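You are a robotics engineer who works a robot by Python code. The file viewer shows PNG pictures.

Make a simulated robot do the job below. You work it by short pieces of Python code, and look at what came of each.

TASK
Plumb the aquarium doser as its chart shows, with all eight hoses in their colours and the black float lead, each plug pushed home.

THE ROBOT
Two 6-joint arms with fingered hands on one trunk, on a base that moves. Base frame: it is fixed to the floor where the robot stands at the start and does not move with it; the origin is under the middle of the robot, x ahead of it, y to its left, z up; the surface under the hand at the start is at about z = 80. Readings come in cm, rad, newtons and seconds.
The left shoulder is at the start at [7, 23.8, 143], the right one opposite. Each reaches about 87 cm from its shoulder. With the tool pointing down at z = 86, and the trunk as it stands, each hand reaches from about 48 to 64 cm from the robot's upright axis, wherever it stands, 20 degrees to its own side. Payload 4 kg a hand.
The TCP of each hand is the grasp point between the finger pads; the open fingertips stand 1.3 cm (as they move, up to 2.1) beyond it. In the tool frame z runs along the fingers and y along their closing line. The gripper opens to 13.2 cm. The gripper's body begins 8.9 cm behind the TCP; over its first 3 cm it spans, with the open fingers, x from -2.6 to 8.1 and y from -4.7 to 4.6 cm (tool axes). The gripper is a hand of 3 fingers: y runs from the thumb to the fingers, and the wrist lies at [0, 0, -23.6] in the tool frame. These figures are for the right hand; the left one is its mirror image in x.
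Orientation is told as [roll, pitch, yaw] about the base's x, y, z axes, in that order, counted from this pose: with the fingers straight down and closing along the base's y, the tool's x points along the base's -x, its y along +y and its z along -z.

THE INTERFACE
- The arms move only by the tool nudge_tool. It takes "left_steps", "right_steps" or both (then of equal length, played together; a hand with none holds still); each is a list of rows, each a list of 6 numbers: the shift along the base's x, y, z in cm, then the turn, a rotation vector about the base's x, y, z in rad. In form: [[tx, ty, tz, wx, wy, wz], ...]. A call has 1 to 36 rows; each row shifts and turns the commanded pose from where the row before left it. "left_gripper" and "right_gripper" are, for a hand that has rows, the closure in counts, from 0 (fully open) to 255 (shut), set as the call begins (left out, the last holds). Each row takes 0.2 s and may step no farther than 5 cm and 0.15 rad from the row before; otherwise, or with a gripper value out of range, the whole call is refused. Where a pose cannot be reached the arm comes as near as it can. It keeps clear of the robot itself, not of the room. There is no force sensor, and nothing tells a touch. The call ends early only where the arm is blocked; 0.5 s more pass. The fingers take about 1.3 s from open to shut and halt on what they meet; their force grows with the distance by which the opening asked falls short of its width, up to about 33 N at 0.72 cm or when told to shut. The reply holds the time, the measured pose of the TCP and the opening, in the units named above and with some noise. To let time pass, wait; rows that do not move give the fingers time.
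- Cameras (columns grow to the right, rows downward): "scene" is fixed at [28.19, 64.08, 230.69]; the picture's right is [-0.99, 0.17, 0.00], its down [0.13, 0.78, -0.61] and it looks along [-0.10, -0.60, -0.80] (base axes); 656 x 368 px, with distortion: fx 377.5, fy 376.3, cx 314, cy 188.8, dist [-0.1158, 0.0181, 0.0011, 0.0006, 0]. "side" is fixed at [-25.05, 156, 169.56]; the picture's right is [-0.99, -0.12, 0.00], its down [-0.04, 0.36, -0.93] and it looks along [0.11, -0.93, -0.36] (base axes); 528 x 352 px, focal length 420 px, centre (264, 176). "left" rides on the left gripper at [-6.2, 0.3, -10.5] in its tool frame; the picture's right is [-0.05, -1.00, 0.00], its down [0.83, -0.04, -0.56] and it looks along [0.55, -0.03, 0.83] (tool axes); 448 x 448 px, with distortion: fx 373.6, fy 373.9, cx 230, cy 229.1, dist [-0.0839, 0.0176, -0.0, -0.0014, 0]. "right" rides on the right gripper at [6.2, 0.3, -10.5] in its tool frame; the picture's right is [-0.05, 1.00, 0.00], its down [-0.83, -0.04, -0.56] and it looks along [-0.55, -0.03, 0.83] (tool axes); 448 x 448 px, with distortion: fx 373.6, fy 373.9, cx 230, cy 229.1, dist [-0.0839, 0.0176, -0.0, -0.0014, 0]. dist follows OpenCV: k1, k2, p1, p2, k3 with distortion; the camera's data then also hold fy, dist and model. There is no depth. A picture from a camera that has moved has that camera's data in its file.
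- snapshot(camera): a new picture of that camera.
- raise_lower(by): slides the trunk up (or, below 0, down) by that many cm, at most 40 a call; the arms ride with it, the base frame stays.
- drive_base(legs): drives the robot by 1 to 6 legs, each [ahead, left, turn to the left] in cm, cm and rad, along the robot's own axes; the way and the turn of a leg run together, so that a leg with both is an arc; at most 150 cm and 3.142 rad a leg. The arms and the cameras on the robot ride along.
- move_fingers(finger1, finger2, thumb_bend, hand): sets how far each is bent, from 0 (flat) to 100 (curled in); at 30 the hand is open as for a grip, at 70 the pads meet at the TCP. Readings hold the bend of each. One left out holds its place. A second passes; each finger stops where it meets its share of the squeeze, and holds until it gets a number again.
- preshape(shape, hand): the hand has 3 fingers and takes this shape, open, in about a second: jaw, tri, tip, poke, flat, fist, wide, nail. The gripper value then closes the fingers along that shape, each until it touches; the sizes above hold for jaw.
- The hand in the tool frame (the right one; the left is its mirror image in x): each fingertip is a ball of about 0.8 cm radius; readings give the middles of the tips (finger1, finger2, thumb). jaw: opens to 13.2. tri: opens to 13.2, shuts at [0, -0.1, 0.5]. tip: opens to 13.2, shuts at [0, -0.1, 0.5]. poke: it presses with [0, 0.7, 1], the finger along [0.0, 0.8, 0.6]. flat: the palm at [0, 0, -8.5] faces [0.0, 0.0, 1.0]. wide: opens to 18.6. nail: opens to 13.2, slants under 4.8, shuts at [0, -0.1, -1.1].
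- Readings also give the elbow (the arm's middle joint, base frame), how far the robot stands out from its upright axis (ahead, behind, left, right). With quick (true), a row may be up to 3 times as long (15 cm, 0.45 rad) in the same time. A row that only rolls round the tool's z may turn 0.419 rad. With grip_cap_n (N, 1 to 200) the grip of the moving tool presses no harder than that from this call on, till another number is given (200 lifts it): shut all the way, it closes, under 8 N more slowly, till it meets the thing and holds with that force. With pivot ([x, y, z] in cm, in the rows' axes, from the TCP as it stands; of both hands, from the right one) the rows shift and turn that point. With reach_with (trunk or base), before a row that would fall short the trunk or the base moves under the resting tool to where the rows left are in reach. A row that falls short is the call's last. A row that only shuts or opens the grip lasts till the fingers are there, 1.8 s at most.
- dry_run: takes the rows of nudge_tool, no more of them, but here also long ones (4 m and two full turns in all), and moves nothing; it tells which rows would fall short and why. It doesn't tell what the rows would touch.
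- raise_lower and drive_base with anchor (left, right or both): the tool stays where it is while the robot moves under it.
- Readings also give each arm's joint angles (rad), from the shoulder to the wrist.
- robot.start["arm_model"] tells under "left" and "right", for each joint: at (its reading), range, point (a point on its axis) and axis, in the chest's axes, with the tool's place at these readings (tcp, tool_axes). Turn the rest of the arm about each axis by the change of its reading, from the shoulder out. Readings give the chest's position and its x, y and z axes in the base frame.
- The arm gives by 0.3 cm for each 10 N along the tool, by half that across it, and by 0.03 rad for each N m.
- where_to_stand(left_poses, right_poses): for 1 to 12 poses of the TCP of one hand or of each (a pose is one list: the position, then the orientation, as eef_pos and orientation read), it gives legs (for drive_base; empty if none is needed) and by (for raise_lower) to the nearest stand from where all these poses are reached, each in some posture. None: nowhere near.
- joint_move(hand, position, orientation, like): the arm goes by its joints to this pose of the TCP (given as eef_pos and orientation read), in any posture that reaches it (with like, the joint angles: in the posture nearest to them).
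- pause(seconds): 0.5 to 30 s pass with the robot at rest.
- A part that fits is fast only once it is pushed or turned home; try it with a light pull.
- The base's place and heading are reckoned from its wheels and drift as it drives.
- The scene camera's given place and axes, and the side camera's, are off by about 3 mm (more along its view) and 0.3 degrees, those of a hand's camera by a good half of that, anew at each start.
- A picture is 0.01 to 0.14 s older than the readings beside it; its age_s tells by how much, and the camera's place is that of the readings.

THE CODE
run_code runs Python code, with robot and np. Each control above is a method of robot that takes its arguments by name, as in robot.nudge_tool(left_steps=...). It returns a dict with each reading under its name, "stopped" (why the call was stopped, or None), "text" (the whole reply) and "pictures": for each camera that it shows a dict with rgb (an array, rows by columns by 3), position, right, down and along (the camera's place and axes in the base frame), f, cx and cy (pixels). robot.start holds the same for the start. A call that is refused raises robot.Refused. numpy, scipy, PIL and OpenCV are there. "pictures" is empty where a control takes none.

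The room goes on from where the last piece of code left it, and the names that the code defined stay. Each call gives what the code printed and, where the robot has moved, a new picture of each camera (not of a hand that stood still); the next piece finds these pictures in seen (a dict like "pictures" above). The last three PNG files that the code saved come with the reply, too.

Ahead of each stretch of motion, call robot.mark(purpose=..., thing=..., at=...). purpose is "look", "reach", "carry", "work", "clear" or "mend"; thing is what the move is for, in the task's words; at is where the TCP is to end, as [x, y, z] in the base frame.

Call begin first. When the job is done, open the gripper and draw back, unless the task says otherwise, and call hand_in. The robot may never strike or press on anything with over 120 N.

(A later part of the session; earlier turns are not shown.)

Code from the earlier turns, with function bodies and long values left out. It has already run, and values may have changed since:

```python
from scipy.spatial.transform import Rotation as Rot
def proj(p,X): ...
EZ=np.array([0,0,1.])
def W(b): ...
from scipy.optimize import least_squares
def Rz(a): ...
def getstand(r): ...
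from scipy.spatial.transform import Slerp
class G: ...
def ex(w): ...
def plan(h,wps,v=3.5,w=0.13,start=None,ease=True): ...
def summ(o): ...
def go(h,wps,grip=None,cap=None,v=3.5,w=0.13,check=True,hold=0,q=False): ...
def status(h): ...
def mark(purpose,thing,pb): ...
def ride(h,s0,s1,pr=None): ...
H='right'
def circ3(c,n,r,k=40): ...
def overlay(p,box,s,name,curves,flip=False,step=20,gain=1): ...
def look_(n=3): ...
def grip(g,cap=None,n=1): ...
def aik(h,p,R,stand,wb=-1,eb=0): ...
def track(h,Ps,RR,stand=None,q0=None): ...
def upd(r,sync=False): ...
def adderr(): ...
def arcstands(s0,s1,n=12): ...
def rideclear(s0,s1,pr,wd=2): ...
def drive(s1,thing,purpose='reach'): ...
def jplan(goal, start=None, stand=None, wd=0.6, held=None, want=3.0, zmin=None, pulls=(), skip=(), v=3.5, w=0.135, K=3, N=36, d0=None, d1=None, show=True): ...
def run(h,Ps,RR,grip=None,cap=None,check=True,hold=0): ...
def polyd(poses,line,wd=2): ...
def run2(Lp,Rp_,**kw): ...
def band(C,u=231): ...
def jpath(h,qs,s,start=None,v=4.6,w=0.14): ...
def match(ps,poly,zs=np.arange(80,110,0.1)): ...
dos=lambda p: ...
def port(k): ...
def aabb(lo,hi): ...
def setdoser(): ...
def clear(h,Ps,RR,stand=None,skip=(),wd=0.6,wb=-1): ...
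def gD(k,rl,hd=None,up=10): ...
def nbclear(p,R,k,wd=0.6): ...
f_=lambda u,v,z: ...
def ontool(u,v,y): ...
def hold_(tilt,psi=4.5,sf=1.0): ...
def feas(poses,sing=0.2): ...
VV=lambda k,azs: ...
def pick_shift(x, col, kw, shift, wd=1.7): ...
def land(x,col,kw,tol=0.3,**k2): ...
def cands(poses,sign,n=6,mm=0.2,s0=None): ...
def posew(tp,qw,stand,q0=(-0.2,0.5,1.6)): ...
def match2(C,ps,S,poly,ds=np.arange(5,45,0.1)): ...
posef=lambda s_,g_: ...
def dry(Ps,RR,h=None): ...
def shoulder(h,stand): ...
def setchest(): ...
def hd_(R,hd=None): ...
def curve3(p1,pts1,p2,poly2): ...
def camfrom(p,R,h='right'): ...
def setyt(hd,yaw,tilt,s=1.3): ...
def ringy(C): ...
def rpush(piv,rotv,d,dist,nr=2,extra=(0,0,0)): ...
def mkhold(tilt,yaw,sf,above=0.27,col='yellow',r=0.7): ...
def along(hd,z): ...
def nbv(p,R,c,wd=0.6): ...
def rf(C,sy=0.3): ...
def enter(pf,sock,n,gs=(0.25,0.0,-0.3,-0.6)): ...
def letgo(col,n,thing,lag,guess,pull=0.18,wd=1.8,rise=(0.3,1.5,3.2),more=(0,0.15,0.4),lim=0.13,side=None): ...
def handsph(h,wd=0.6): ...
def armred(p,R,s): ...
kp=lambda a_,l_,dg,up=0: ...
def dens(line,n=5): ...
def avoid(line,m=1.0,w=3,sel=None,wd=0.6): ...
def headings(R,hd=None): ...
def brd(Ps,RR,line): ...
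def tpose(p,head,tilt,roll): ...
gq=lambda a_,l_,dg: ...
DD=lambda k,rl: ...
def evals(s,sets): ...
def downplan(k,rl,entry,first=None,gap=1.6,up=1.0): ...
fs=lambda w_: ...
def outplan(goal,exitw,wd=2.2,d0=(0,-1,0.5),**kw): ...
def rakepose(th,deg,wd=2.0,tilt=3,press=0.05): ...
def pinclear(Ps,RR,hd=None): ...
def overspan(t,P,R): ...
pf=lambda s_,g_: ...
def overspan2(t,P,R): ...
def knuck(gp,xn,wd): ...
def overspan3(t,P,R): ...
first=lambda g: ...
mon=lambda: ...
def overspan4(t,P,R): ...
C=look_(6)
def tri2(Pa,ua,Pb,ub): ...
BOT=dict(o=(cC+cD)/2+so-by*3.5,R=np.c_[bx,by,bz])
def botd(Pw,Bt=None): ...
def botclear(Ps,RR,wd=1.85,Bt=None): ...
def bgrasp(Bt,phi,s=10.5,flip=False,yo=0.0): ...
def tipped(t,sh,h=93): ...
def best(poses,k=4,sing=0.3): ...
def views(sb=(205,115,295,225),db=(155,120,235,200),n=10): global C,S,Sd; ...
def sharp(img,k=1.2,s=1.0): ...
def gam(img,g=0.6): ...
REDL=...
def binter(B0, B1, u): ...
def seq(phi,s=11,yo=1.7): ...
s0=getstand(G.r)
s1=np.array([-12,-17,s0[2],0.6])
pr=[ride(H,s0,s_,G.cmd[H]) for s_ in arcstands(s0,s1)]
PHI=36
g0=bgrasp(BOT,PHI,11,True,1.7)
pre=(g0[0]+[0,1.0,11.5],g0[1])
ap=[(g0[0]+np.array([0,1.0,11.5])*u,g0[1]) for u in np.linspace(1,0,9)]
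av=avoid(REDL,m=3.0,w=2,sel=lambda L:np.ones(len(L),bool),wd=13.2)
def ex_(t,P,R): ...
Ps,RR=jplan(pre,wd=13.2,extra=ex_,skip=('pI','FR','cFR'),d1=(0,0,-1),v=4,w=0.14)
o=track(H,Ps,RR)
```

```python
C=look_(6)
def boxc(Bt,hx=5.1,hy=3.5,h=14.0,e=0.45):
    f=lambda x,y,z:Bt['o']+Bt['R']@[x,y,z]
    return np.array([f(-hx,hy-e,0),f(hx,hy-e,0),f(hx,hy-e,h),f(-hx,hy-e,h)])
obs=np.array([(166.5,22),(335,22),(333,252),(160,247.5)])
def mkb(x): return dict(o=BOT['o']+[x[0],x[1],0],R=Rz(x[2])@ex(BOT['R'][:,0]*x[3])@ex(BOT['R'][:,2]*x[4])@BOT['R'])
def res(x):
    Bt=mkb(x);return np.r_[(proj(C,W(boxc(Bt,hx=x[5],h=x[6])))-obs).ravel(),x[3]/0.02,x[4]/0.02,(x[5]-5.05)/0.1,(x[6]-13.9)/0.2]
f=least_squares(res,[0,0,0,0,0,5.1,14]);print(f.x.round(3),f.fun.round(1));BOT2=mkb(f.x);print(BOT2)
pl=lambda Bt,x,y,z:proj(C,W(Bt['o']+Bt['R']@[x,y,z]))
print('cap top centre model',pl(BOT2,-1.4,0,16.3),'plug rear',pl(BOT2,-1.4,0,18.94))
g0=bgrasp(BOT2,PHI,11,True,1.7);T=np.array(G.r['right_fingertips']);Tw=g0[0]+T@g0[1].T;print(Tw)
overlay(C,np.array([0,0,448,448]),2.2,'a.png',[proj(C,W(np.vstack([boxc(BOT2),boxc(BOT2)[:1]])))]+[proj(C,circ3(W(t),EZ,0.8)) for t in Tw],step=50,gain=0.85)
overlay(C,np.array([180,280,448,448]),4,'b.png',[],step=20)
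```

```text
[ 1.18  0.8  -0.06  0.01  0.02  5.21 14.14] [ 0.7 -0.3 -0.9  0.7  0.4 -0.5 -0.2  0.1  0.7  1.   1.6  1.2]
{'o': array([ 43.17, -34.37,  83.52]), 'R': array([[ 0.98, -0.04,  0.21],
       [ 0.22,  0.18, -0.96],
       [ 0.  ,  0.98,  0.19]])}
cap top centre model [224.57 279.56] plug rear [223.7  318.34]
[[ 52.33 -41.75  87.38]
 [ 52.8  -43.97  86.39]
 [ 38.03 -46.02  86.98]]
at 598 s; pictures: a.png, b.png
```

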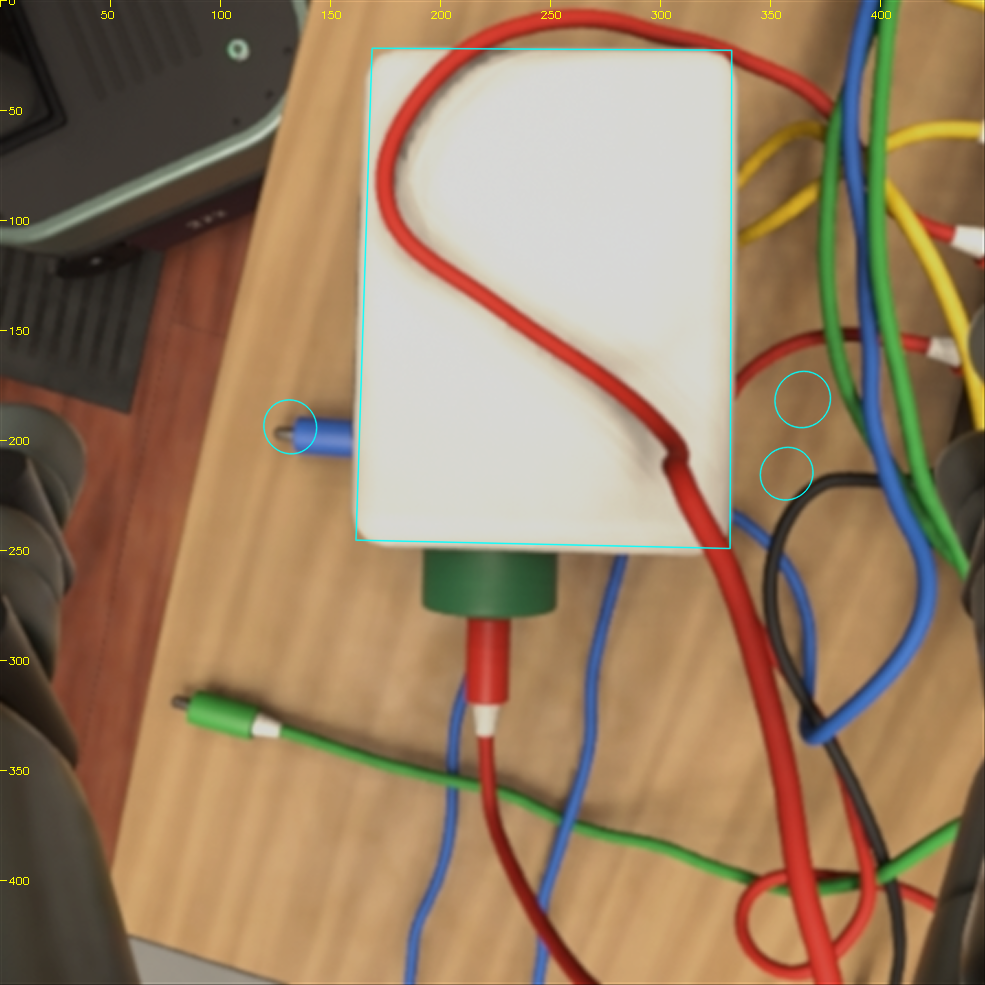

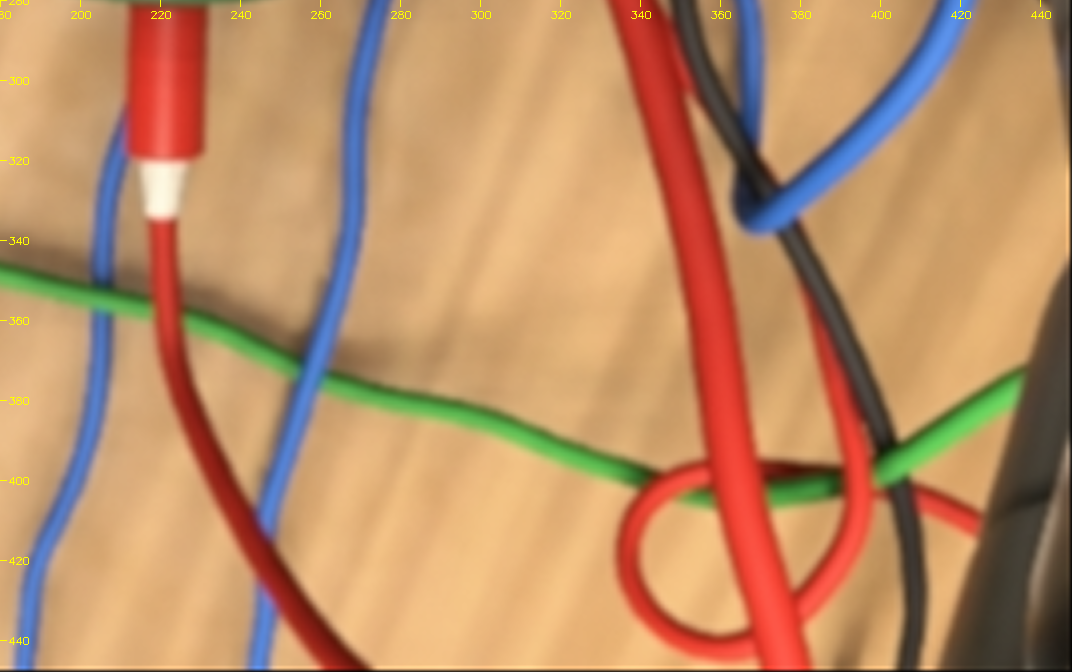

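```python
BOT=BOT2;so=np.array([-0.3,-1.2,0]);G.off=np.array([-0.03,0.15,0.0])
g0=bgrasp(BOT,PHI,11,True,1.8);g0=(g0[0]-G.off,g0[1])
mark('mend','IRON bottle',g0[0])
Ps,RR=plan(H,[(g0[0]+[0,0.3,5],g0[1]),g0],v=2.6)
if dry(Ps,RR):
    run(H,Ps,RR);status(H);views(db=(160,130,230,200))
```

```text
t=600.0 right [ 45.39 -44.46  87.25] err [-0.05  0.29 -0.12] [0.002, 0.004, 0.004] w 13.2 q [-0.16  0.82  0.93  1.5  -1.13 -0.41] tips [[1.21, 7.37, 0.47], [-1.26, 7.35, 0.41], [0.08, -7.52, 0.34]]
at 600 s; pictures: scene, right, side, a.png, b.png
```

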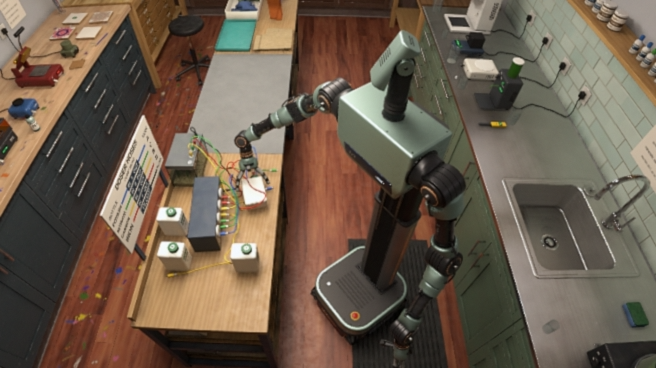

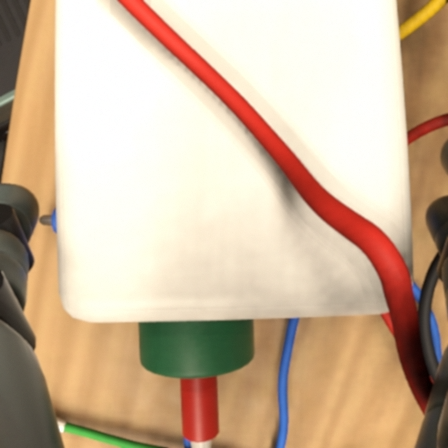

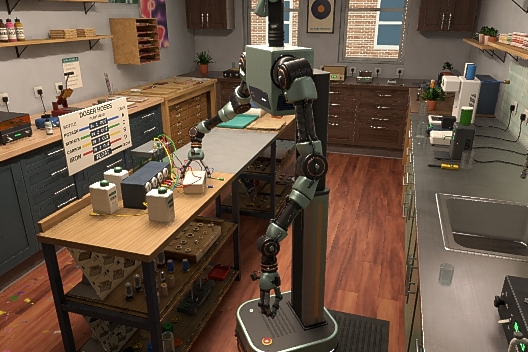

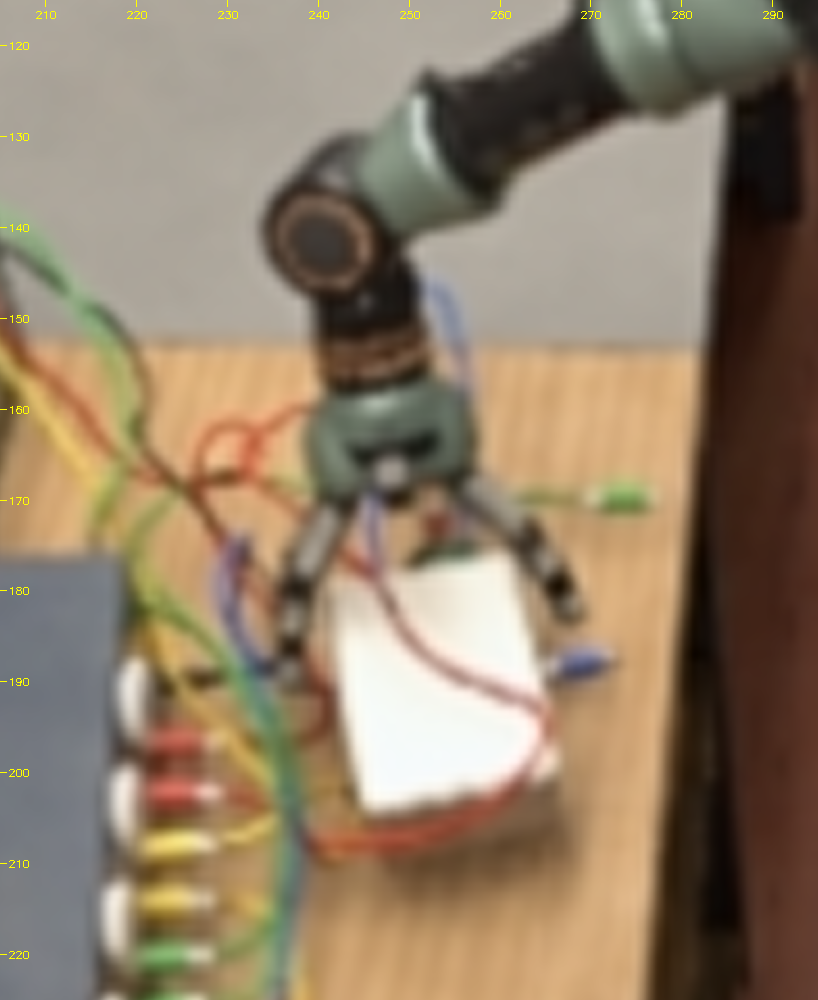

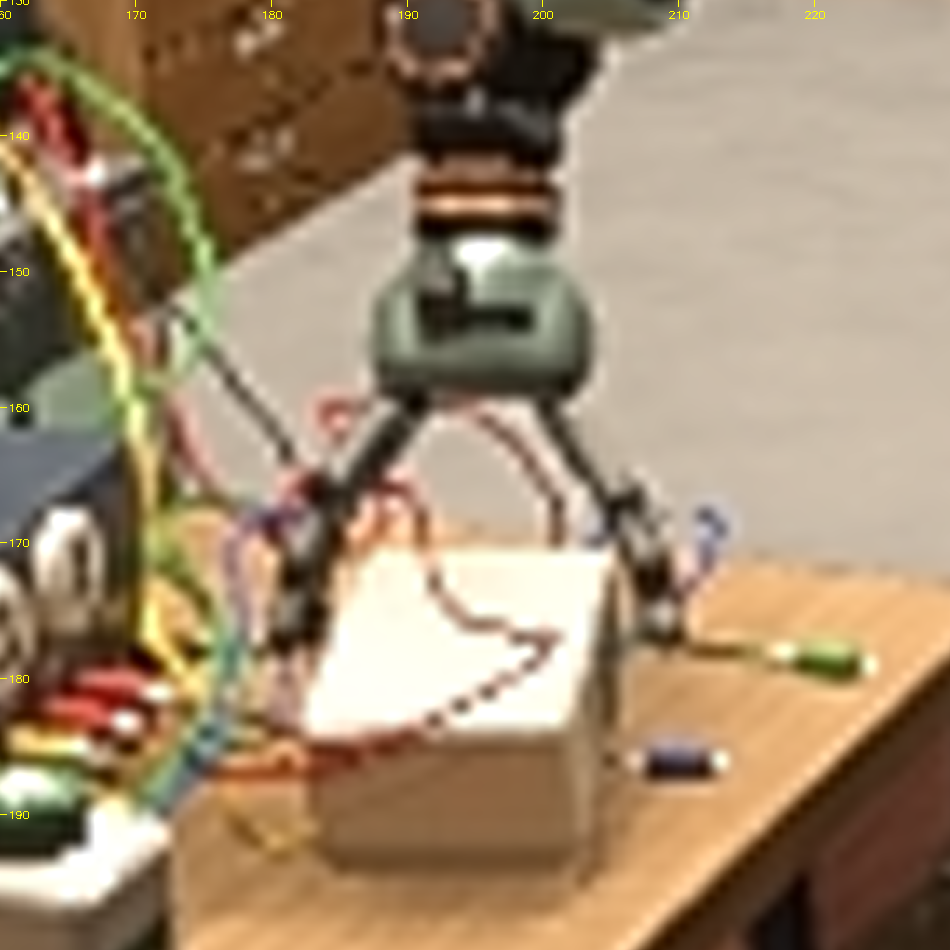

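```python
grip(255,200);C=look_(4);overlay(C,np.array([0,0,448,448]),2,'c.png',[],step=50,gain=0.85)
p,R=G.cmd[H];REL=(BOT['R'].T@(p+G.off-BOT['o']),BOT['R'].T@R);print(REL[0])
bh=lambda Bt:(Bt['o']+Bt['R']@REL[0]-G.off,Bt['R']@REL[1])
UP=dict(o=np.array([43.3,-30.9,80.0]),R=Rz(0.02))
def bpath(u,lift_=0.0):
    Bt=binter(BOT,UP,u);Bt['o']=Bt['o']+[0,0,lift_];return Bt
us=np.linspace(0,1,13)[1:];pp=[bh(bpath(u,0.3*np.sin(np.pi*min(u*1.0,0.5)))) for u in us]
Ps=np.array([a for a,b in pp]);RR=np.array([b for a,b in pp]);o=track(H,Ps,RR);print(summ(o),clear(H,Ps,RR,skip=('pI','FR','cFR'),wd=10));print(Ps.round(1));print(dry(Ps,RR))
```

```text
t=602.1 right [ 45.36 -44.61  87.29] err [-0.09  0.13 -0.08] [0.001, 0.002, 0.003] w 9.7 q [-0.16  0.82  0.94  1.5  -1.13 -0.41] tips [[1.14, 5.77, 0.46], [-1.13, 5.69, 0.5], [-0.01, -5.9, 0.42]]
[ 0.   1.8 11. ]
rows 12 minmargin 0.22@9 maxstep 0.26 endq [ 0.32 -0.    0.88 -0.77 -1.76  0.66] elbowz 118 {'sp1': (-0.9, 0, 5), 'blk': (0.7, 0, 5), 'cFL': (3.5, 11, 29)}
[[ 45.2 -43.8  88.5]
 [ 45.  -42.8  89.5]
 [ 44.8 -41.6  90.4]
 [ 44.5 -40.4  91.2]
 [ 44.3 -39.1  91.8]
 [ 44.1 -37.7  92.2]
 [ 43.9 -36.3  92.4]
 [ 43.8 -34.9  92.5]
 [ 43.6 -33.4  92.5]
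 [ 43.5 -32.   92.2]
 [ 43.4 -30.6  91.8]
 [ 43.3 -29.3  91.3]]
True
at 602 s; pictures: scene, right, side, c.png
```

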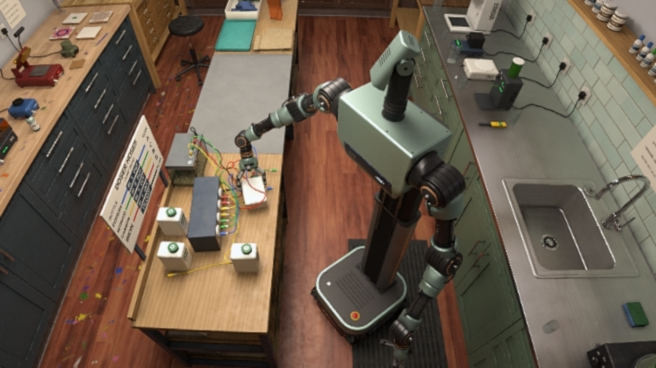

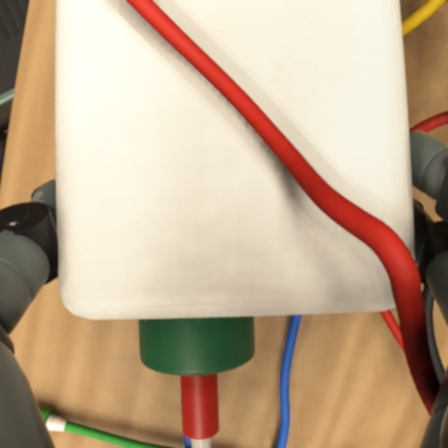

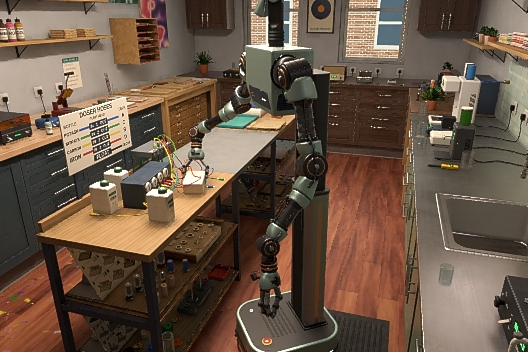

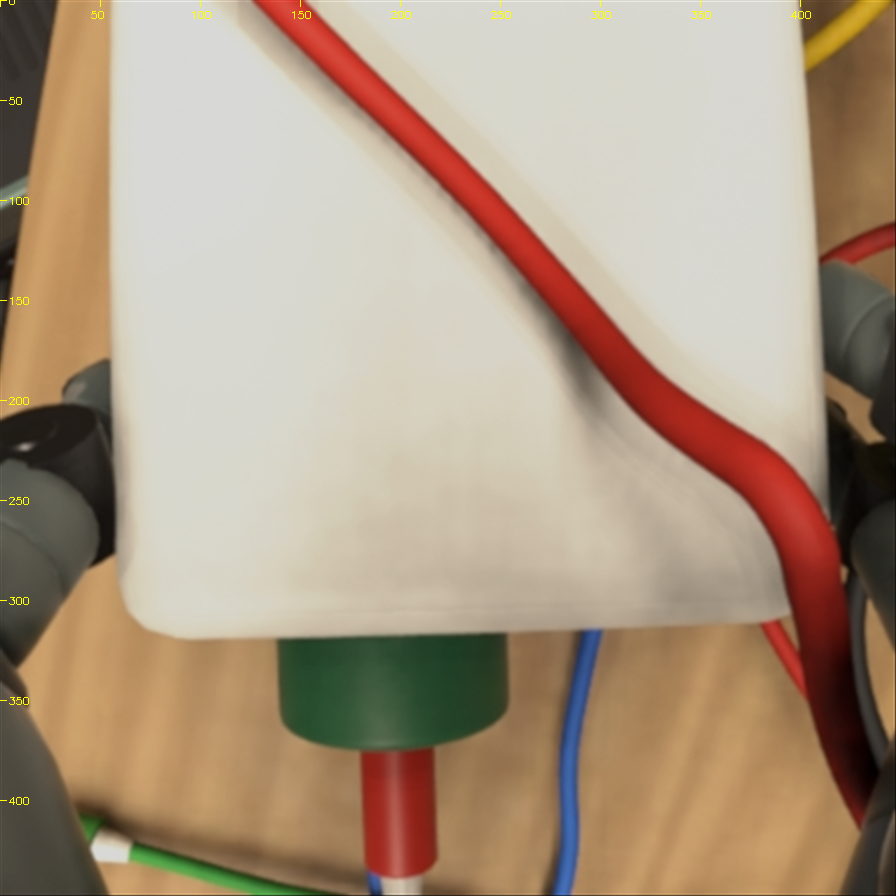

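```python
mark('mend','IRON bottle',Ps[-1])
Ps0=np.vstack([(G.cmd[H][0]*0.6+Ps[0]*0.4),Ps[:8]]);RR0_=np.concatenate([[Slerp([0,1],Rot.from_matrix([G.cmd[H][1],RR[0]]))(0.4).as_matrix()],RR[:8]]);PP=(Ps[8:],RR[8:])
run(H,Ps0,RR0_);status(H);views(sb=(205,140,295,240),db=(150,125,230,205));overlay(C,np.array([0,0,448,448]),2,'c.png',[],step=50,gain=0.85)
```

```text
t=604.5 right [ 43.6  -34.88  92.53] err [-0.17 -0.03 -0.  ] [-0.003, 0.0, -0.003] w 9.66 q [-0.02  0.31  1.53 -0.11 -1.75  0.47] tips [[1.14, 5.77, 0.46], [-1.13, 5.69, 0.5], [-0.01, -5.9, 0.42]]
at 605 s; pictures: scene, right, side, a.png, b.png, c.png
```

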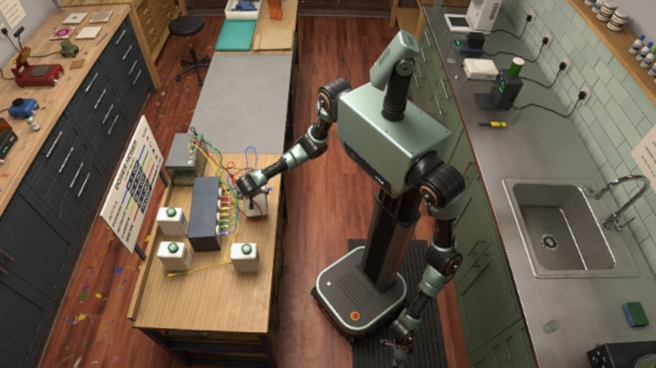

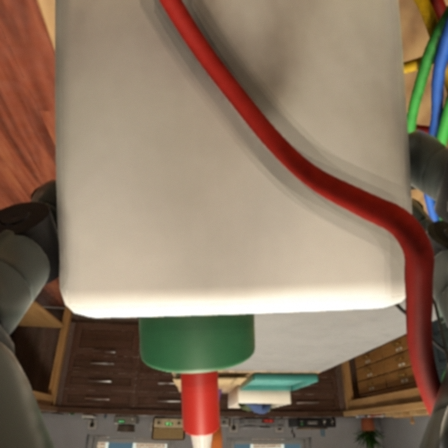

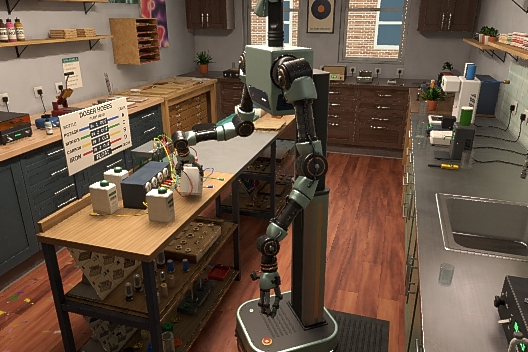

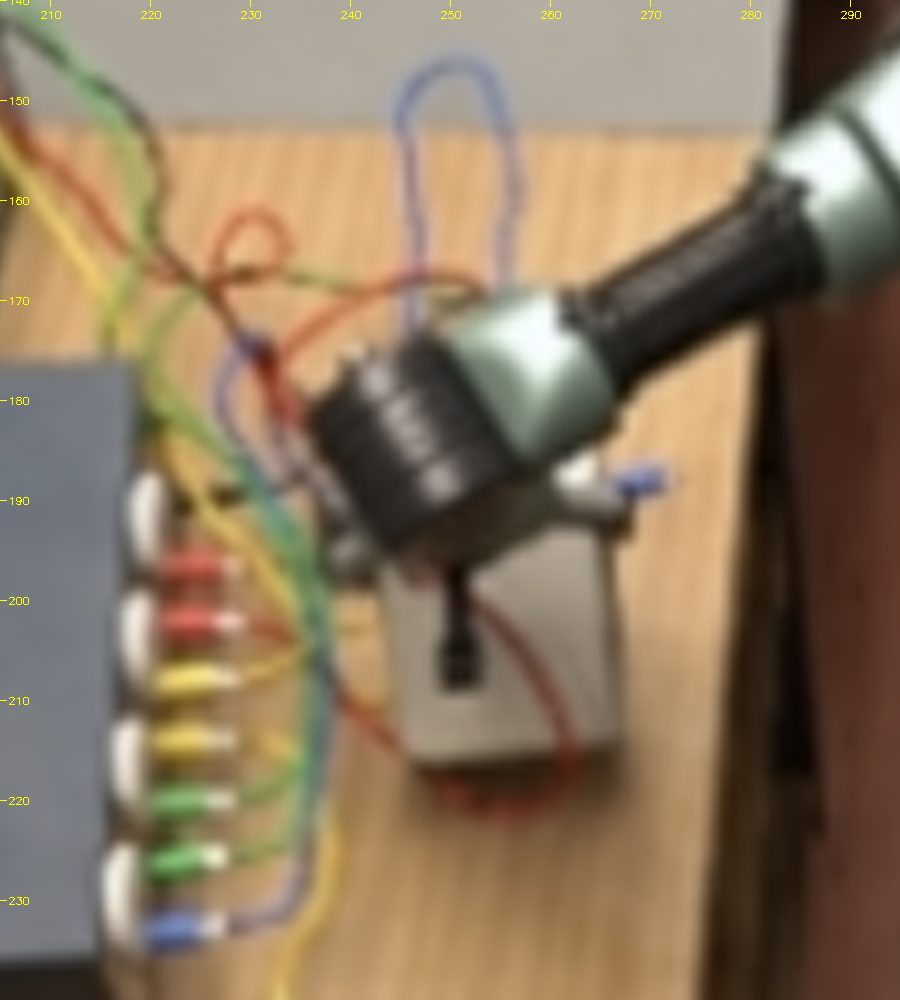

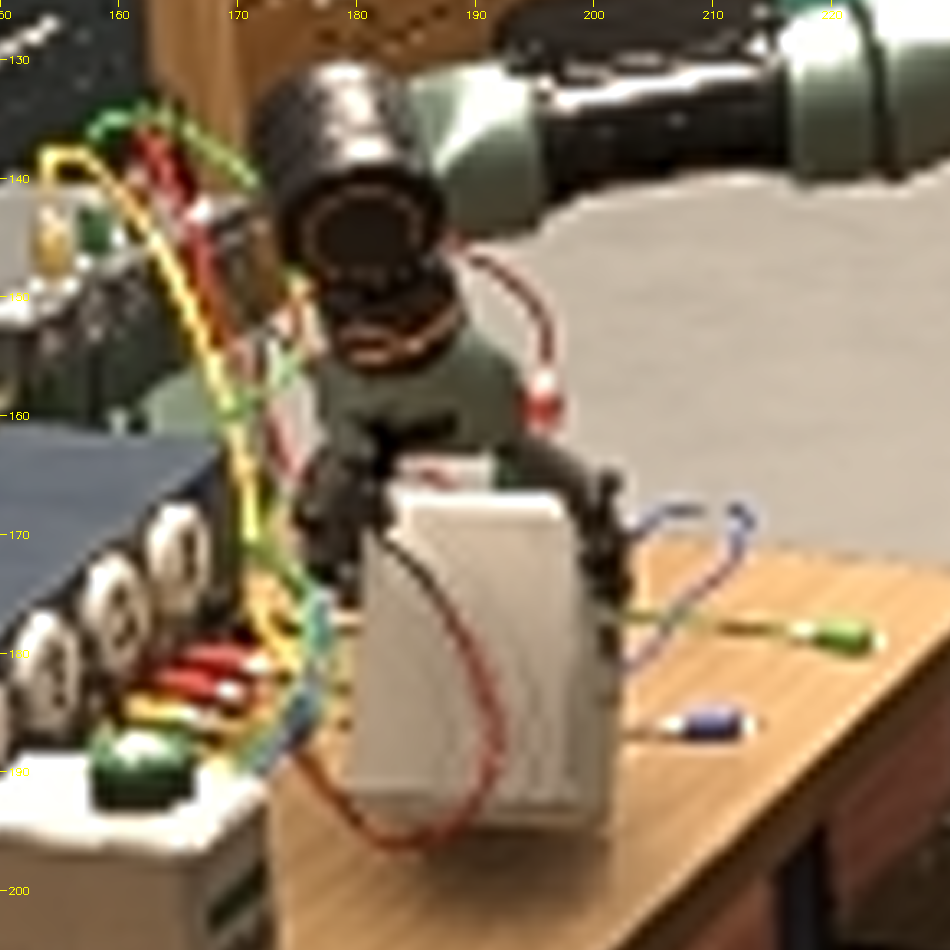

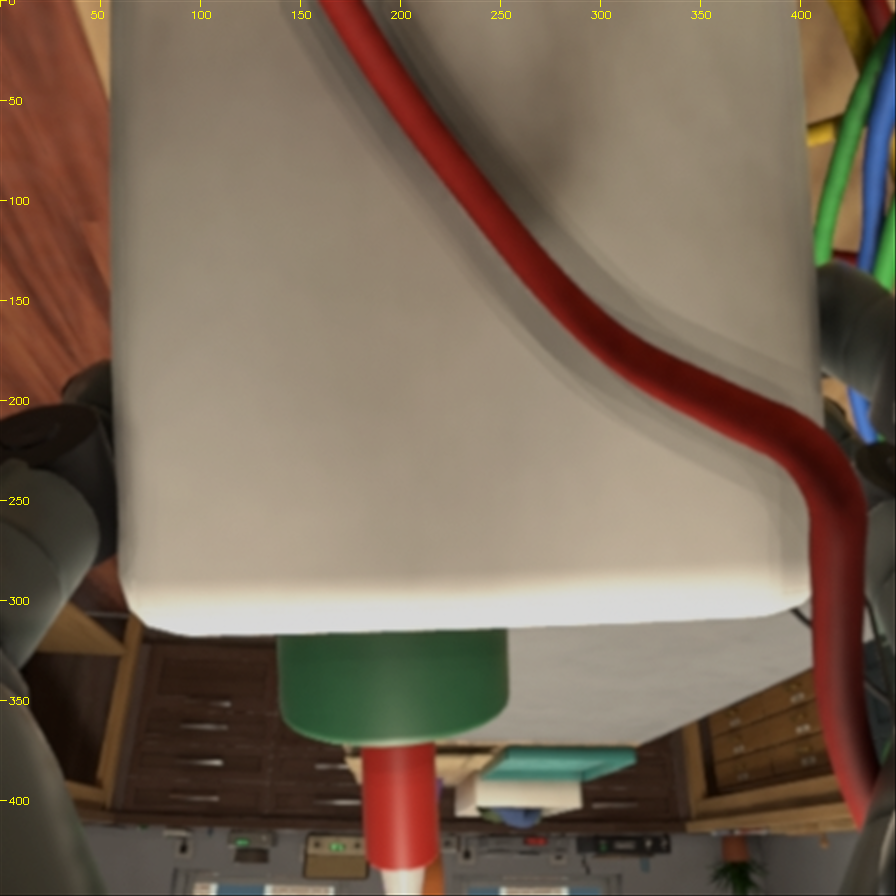

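```python
run(H,PP[0][:3],PP[1][:3]);status(H);views(sb=(215,170,285,240),db=(160,150,215,210),n=14)
```

```text
t=606.3 right [ 43.29 -30.63  91.85] err [-0.09 -0.04  0.01] [0.004, -0.0, 0.002] w 9.66 q [ 0.2   0.05  1.15 -0.65 -1.78  0.54] tips [[1.14, 5.77, 0.46], [-1.13, 5.69, 0.5], [-0.01, -5.9, 0.42]]
at 606 s; pictures: scene, right, side, a.png, b.png
```

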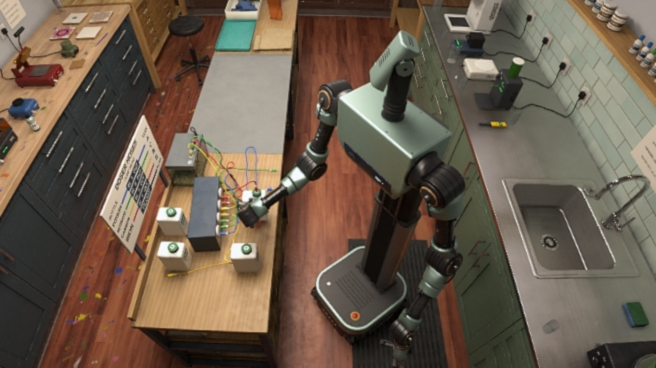

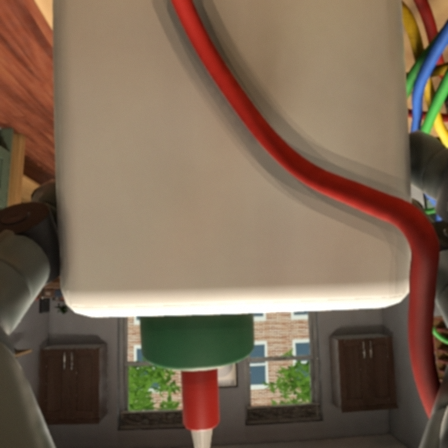

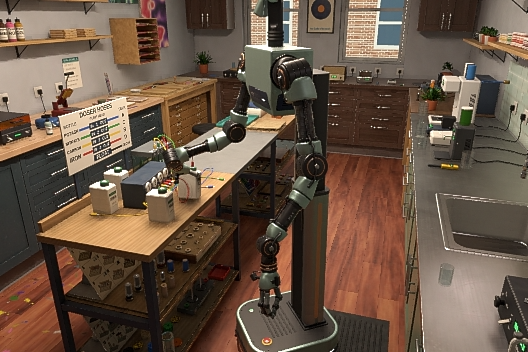

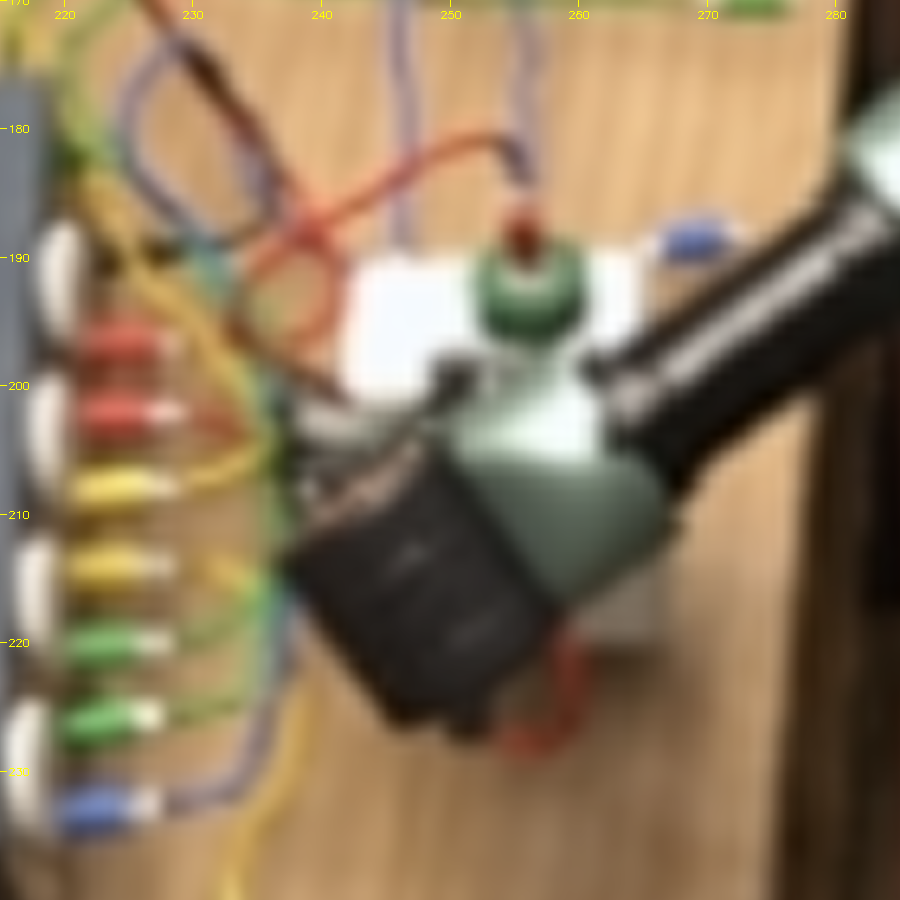

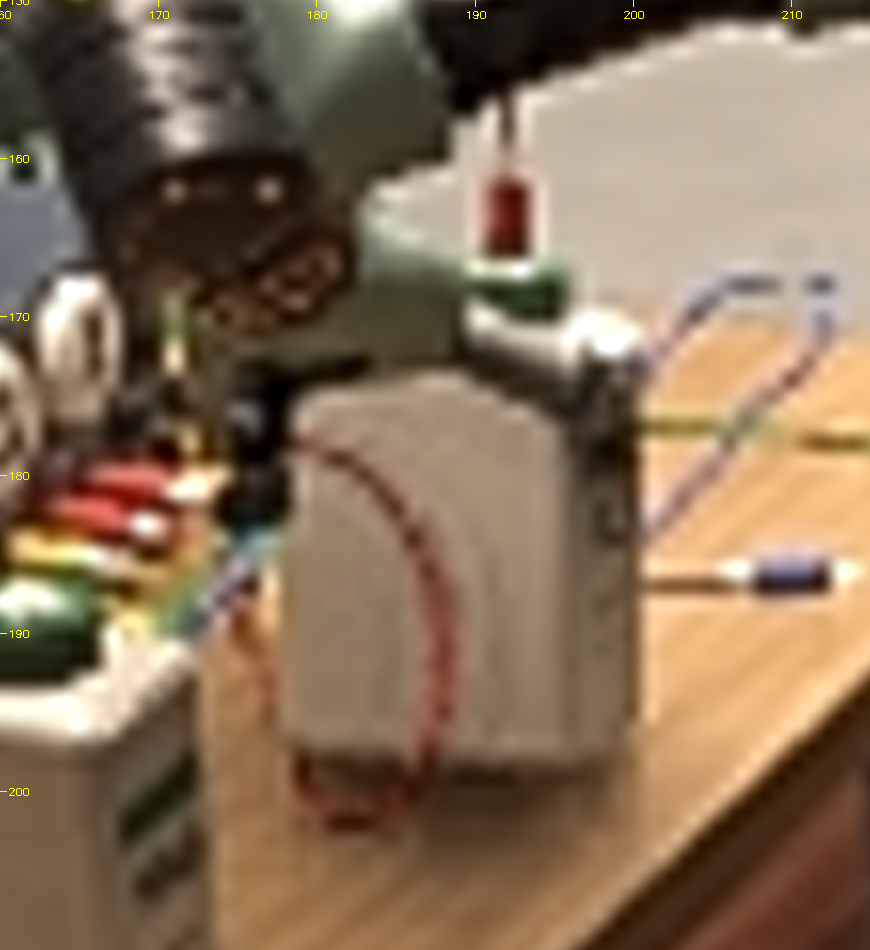

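```python
p,R=G.cmd[H];go(H,[(p+[-2.0,-0.8,0.0],R)],v=1.2);views(sb=(215,170,285,240),db=(160,150,215,210),n=14)
```

```text
t=607.3 right [ 41.36 -31.34  91.83] err [-0.01  0.05 -0.01] [0.004, 0.003, 0.001] w 9.66 q [ 0.13  0.04  1.23 -0.67 -1.8   0.53] tips [[1.14, 5.77, 0.46], [-1.13, 5.69, 0.5], [-0.01, -5.9, 0.42]]
at 607 s; pictures: scene, right, side, a.png, b.png
```

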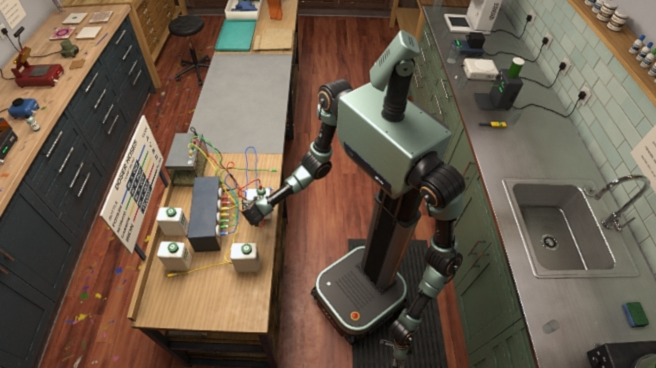

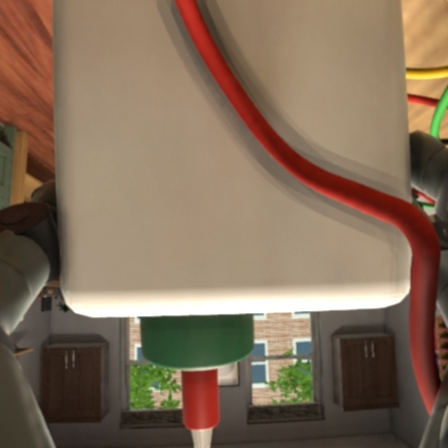

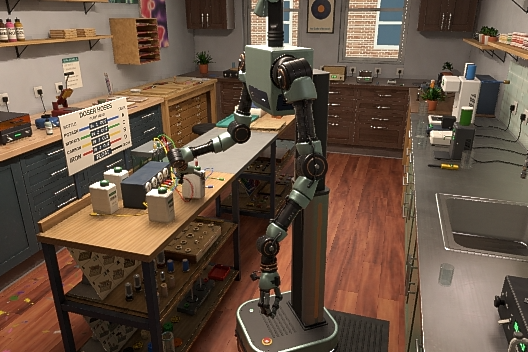

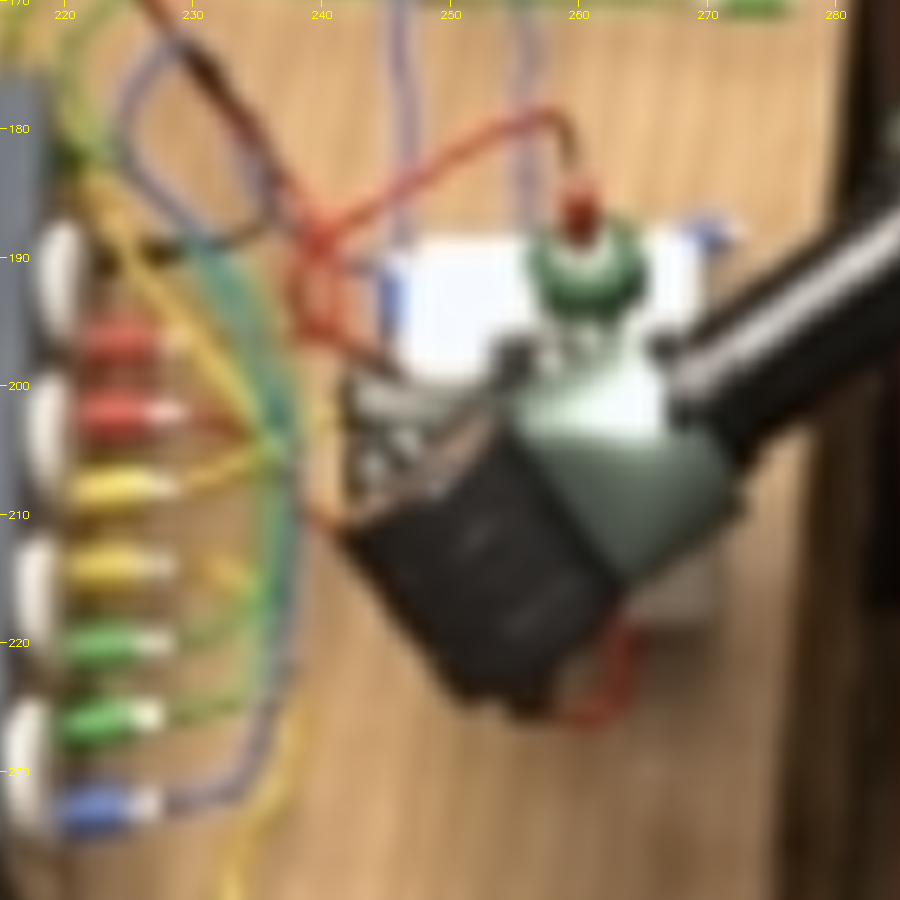

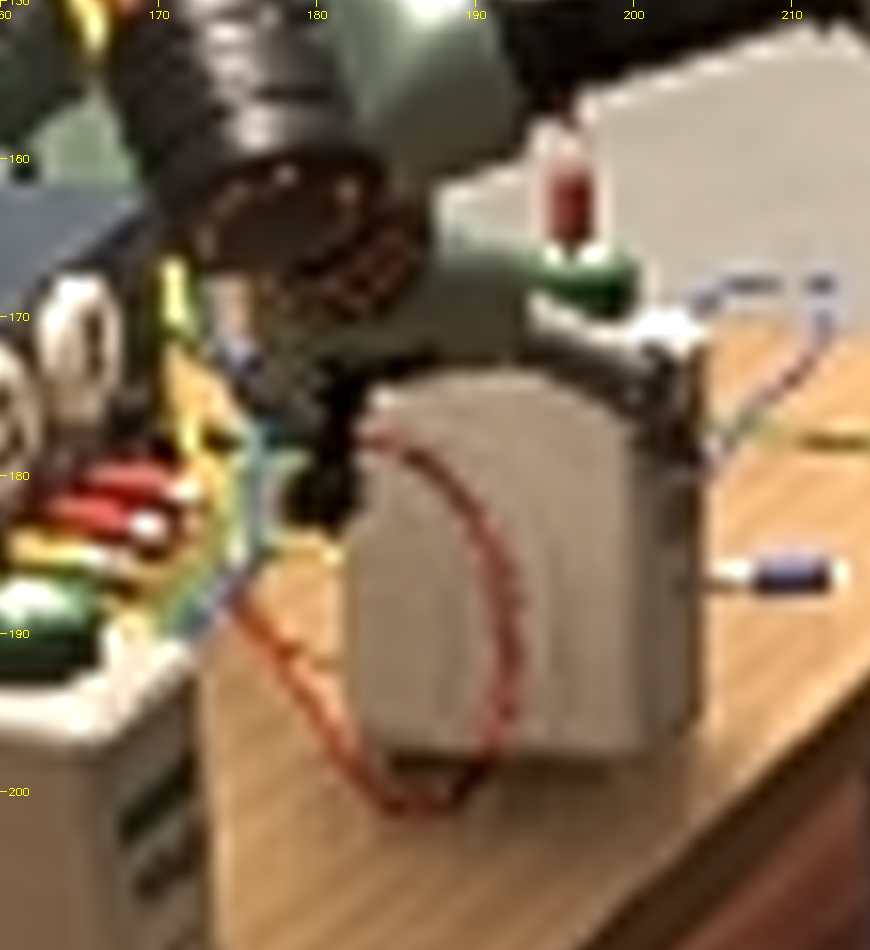

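```python
U1=dict(o=np.array([41.3,-31.9,80.18]),R=Rz(0.02));U2=dict(o=np.array([42.4,-31.4,80.15]),R=Rz(0.01));U3=dict(o=np.array([43.5,-30.9,80.12]),R=Rz(0.0));U4=dict(o=np.array([43.6,-30.85,79.9]),R=Rz(0.0))
G.off=np.array([-0.05,0.05,-0.02])
Ps,RR=plan(H,[bh(U1),bh(U2),bh(U3),bh(U4)],v=1.0,w=0.07);o=track(H,Ps,RR);print(summ(o))
if dry(Ps,RR):
    run(H,Ps,RR);status(H);views(sb=(215,170,285,240),db=(160,150,215,210),n=14)
```

```text
rows 6 minmargin 0.19@5 maxstep 0.12 endq [ 0.36  0.    0.81 -0.75 -1.75  0.69] elbowz 118
t=608.8 right [ 43.49 -28.97  91.02] err [-0.16  0.13  0.1 ] [-0.007, 0.005, -0.001] w 9.65 q [ 0.35 -0.    0.83 -0.76 -1.77  0.68] tips [[1.23, 5.69, 0.51], [-1.13, 5.69, 0.5], [-0.01, -5.9, 0.42]]
at 609 s; pictures: scene, right, side, a.png, b.png
```

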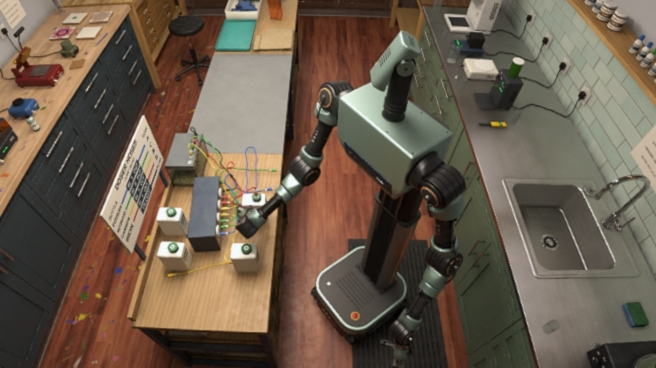

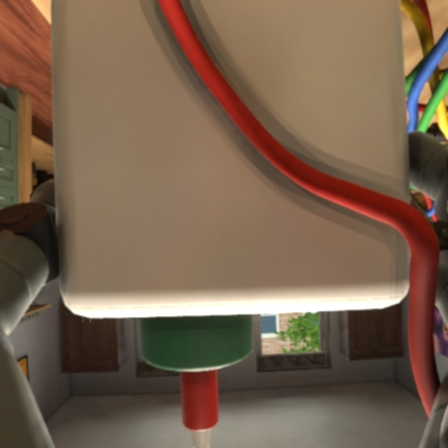

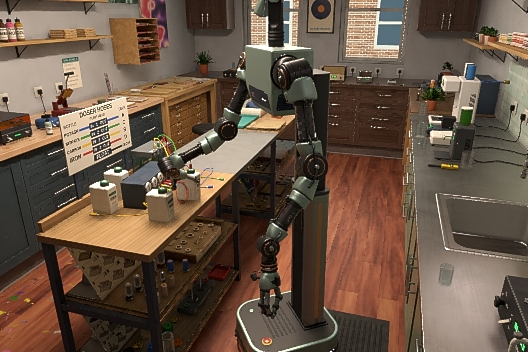

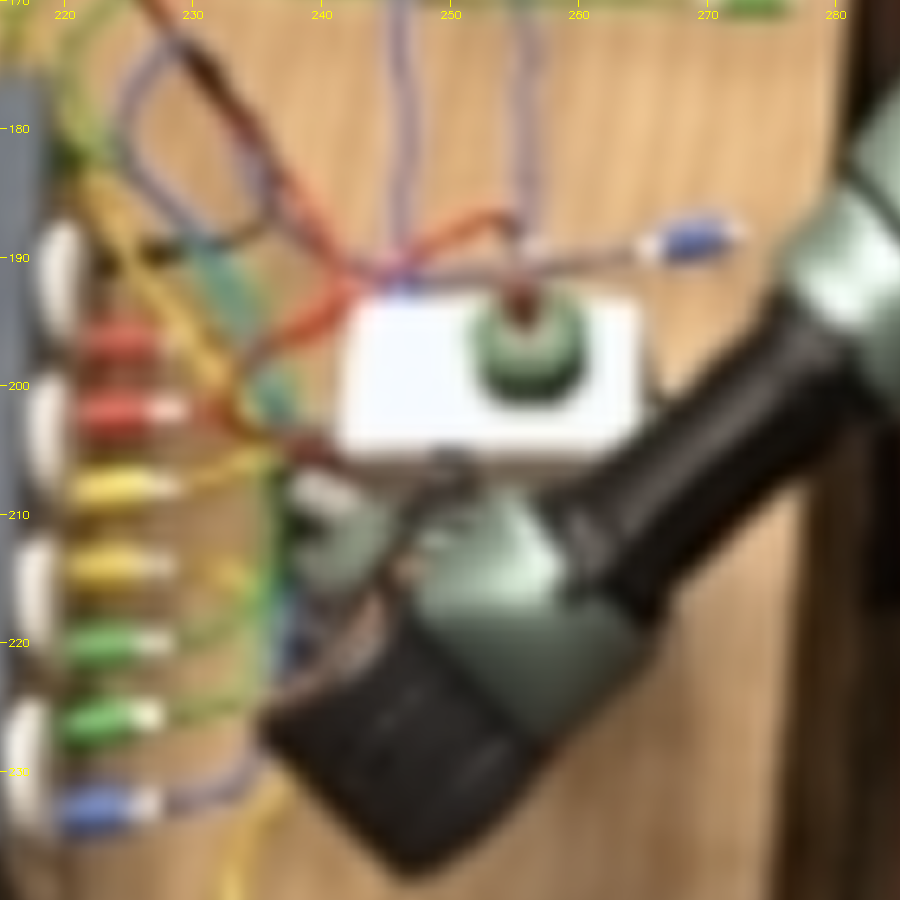

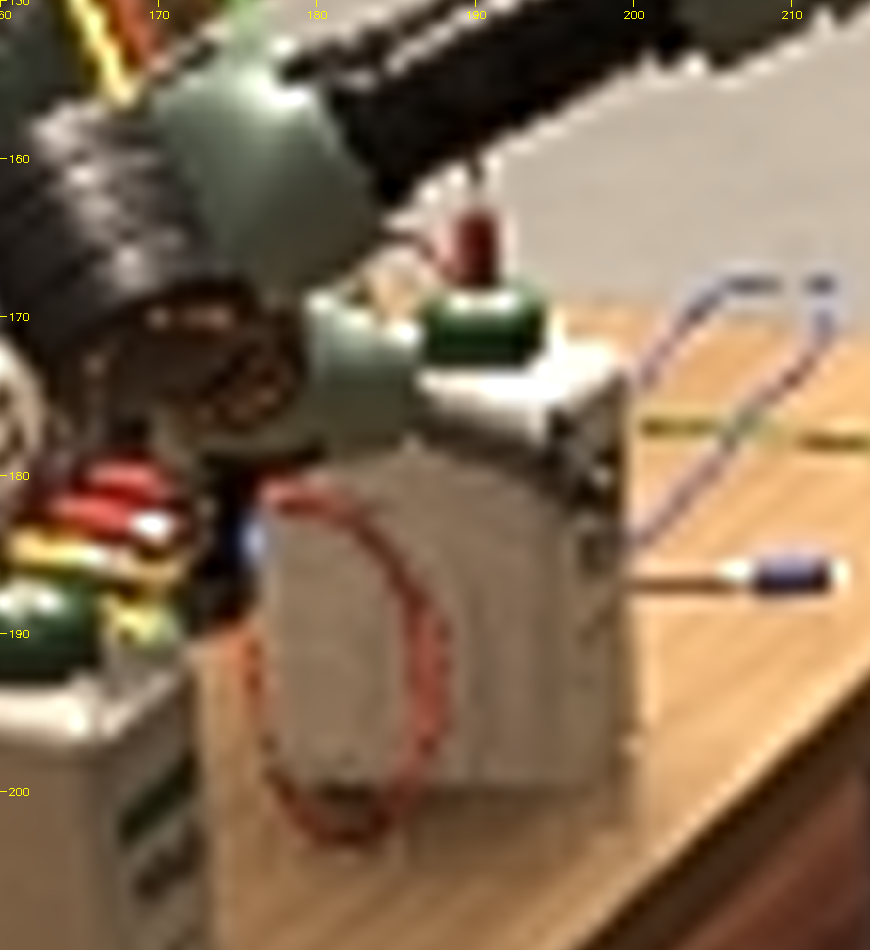

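```python
status(H)
p,R=G.cmd[H];mark('clear','IRON bottle',p-R[:,2]*6)
run(H,np.array([p+[0,0,0.08],p+[0,0,0.1]]),np.array([R,R]),grip=0,hold=1);status(H)
views(sb=(215,170,285,240),db=(155,145,215,210),n=14);overlay(C,np.array([0,0,448,448]),2,'c.png',[],step=50,gain=1.0)
```

```text
t=608.8 right [ 43.49 -28.97  91.02] err [-0.16  0.13  0.1 ] [-0.007, 0.005, -0.001] w 9.65 q [ 0.35 -0.    0.83 -0.76 -1.77  0.68] tips [[1.23, 5.69, 0.51], [-1.13, 5.69, 0.5], [-0.01, -5.9, 0.42]]
t=611.0 right [ 43.45 -28.83  91.03] err [-0.2   0.27  0.01] [-0.009, 0.003, 0.003] w 13.21 q [ 0.35 -0.    0.82 -0.77 -1.76  0.68] tips [[1.15, 7.36, 0.54], [-1.2, 7.45, 0.64], [0.0, -7.51, 0.38]]
at 611 s; pictures: scene, right, side, a.png, b.png, c.png
```

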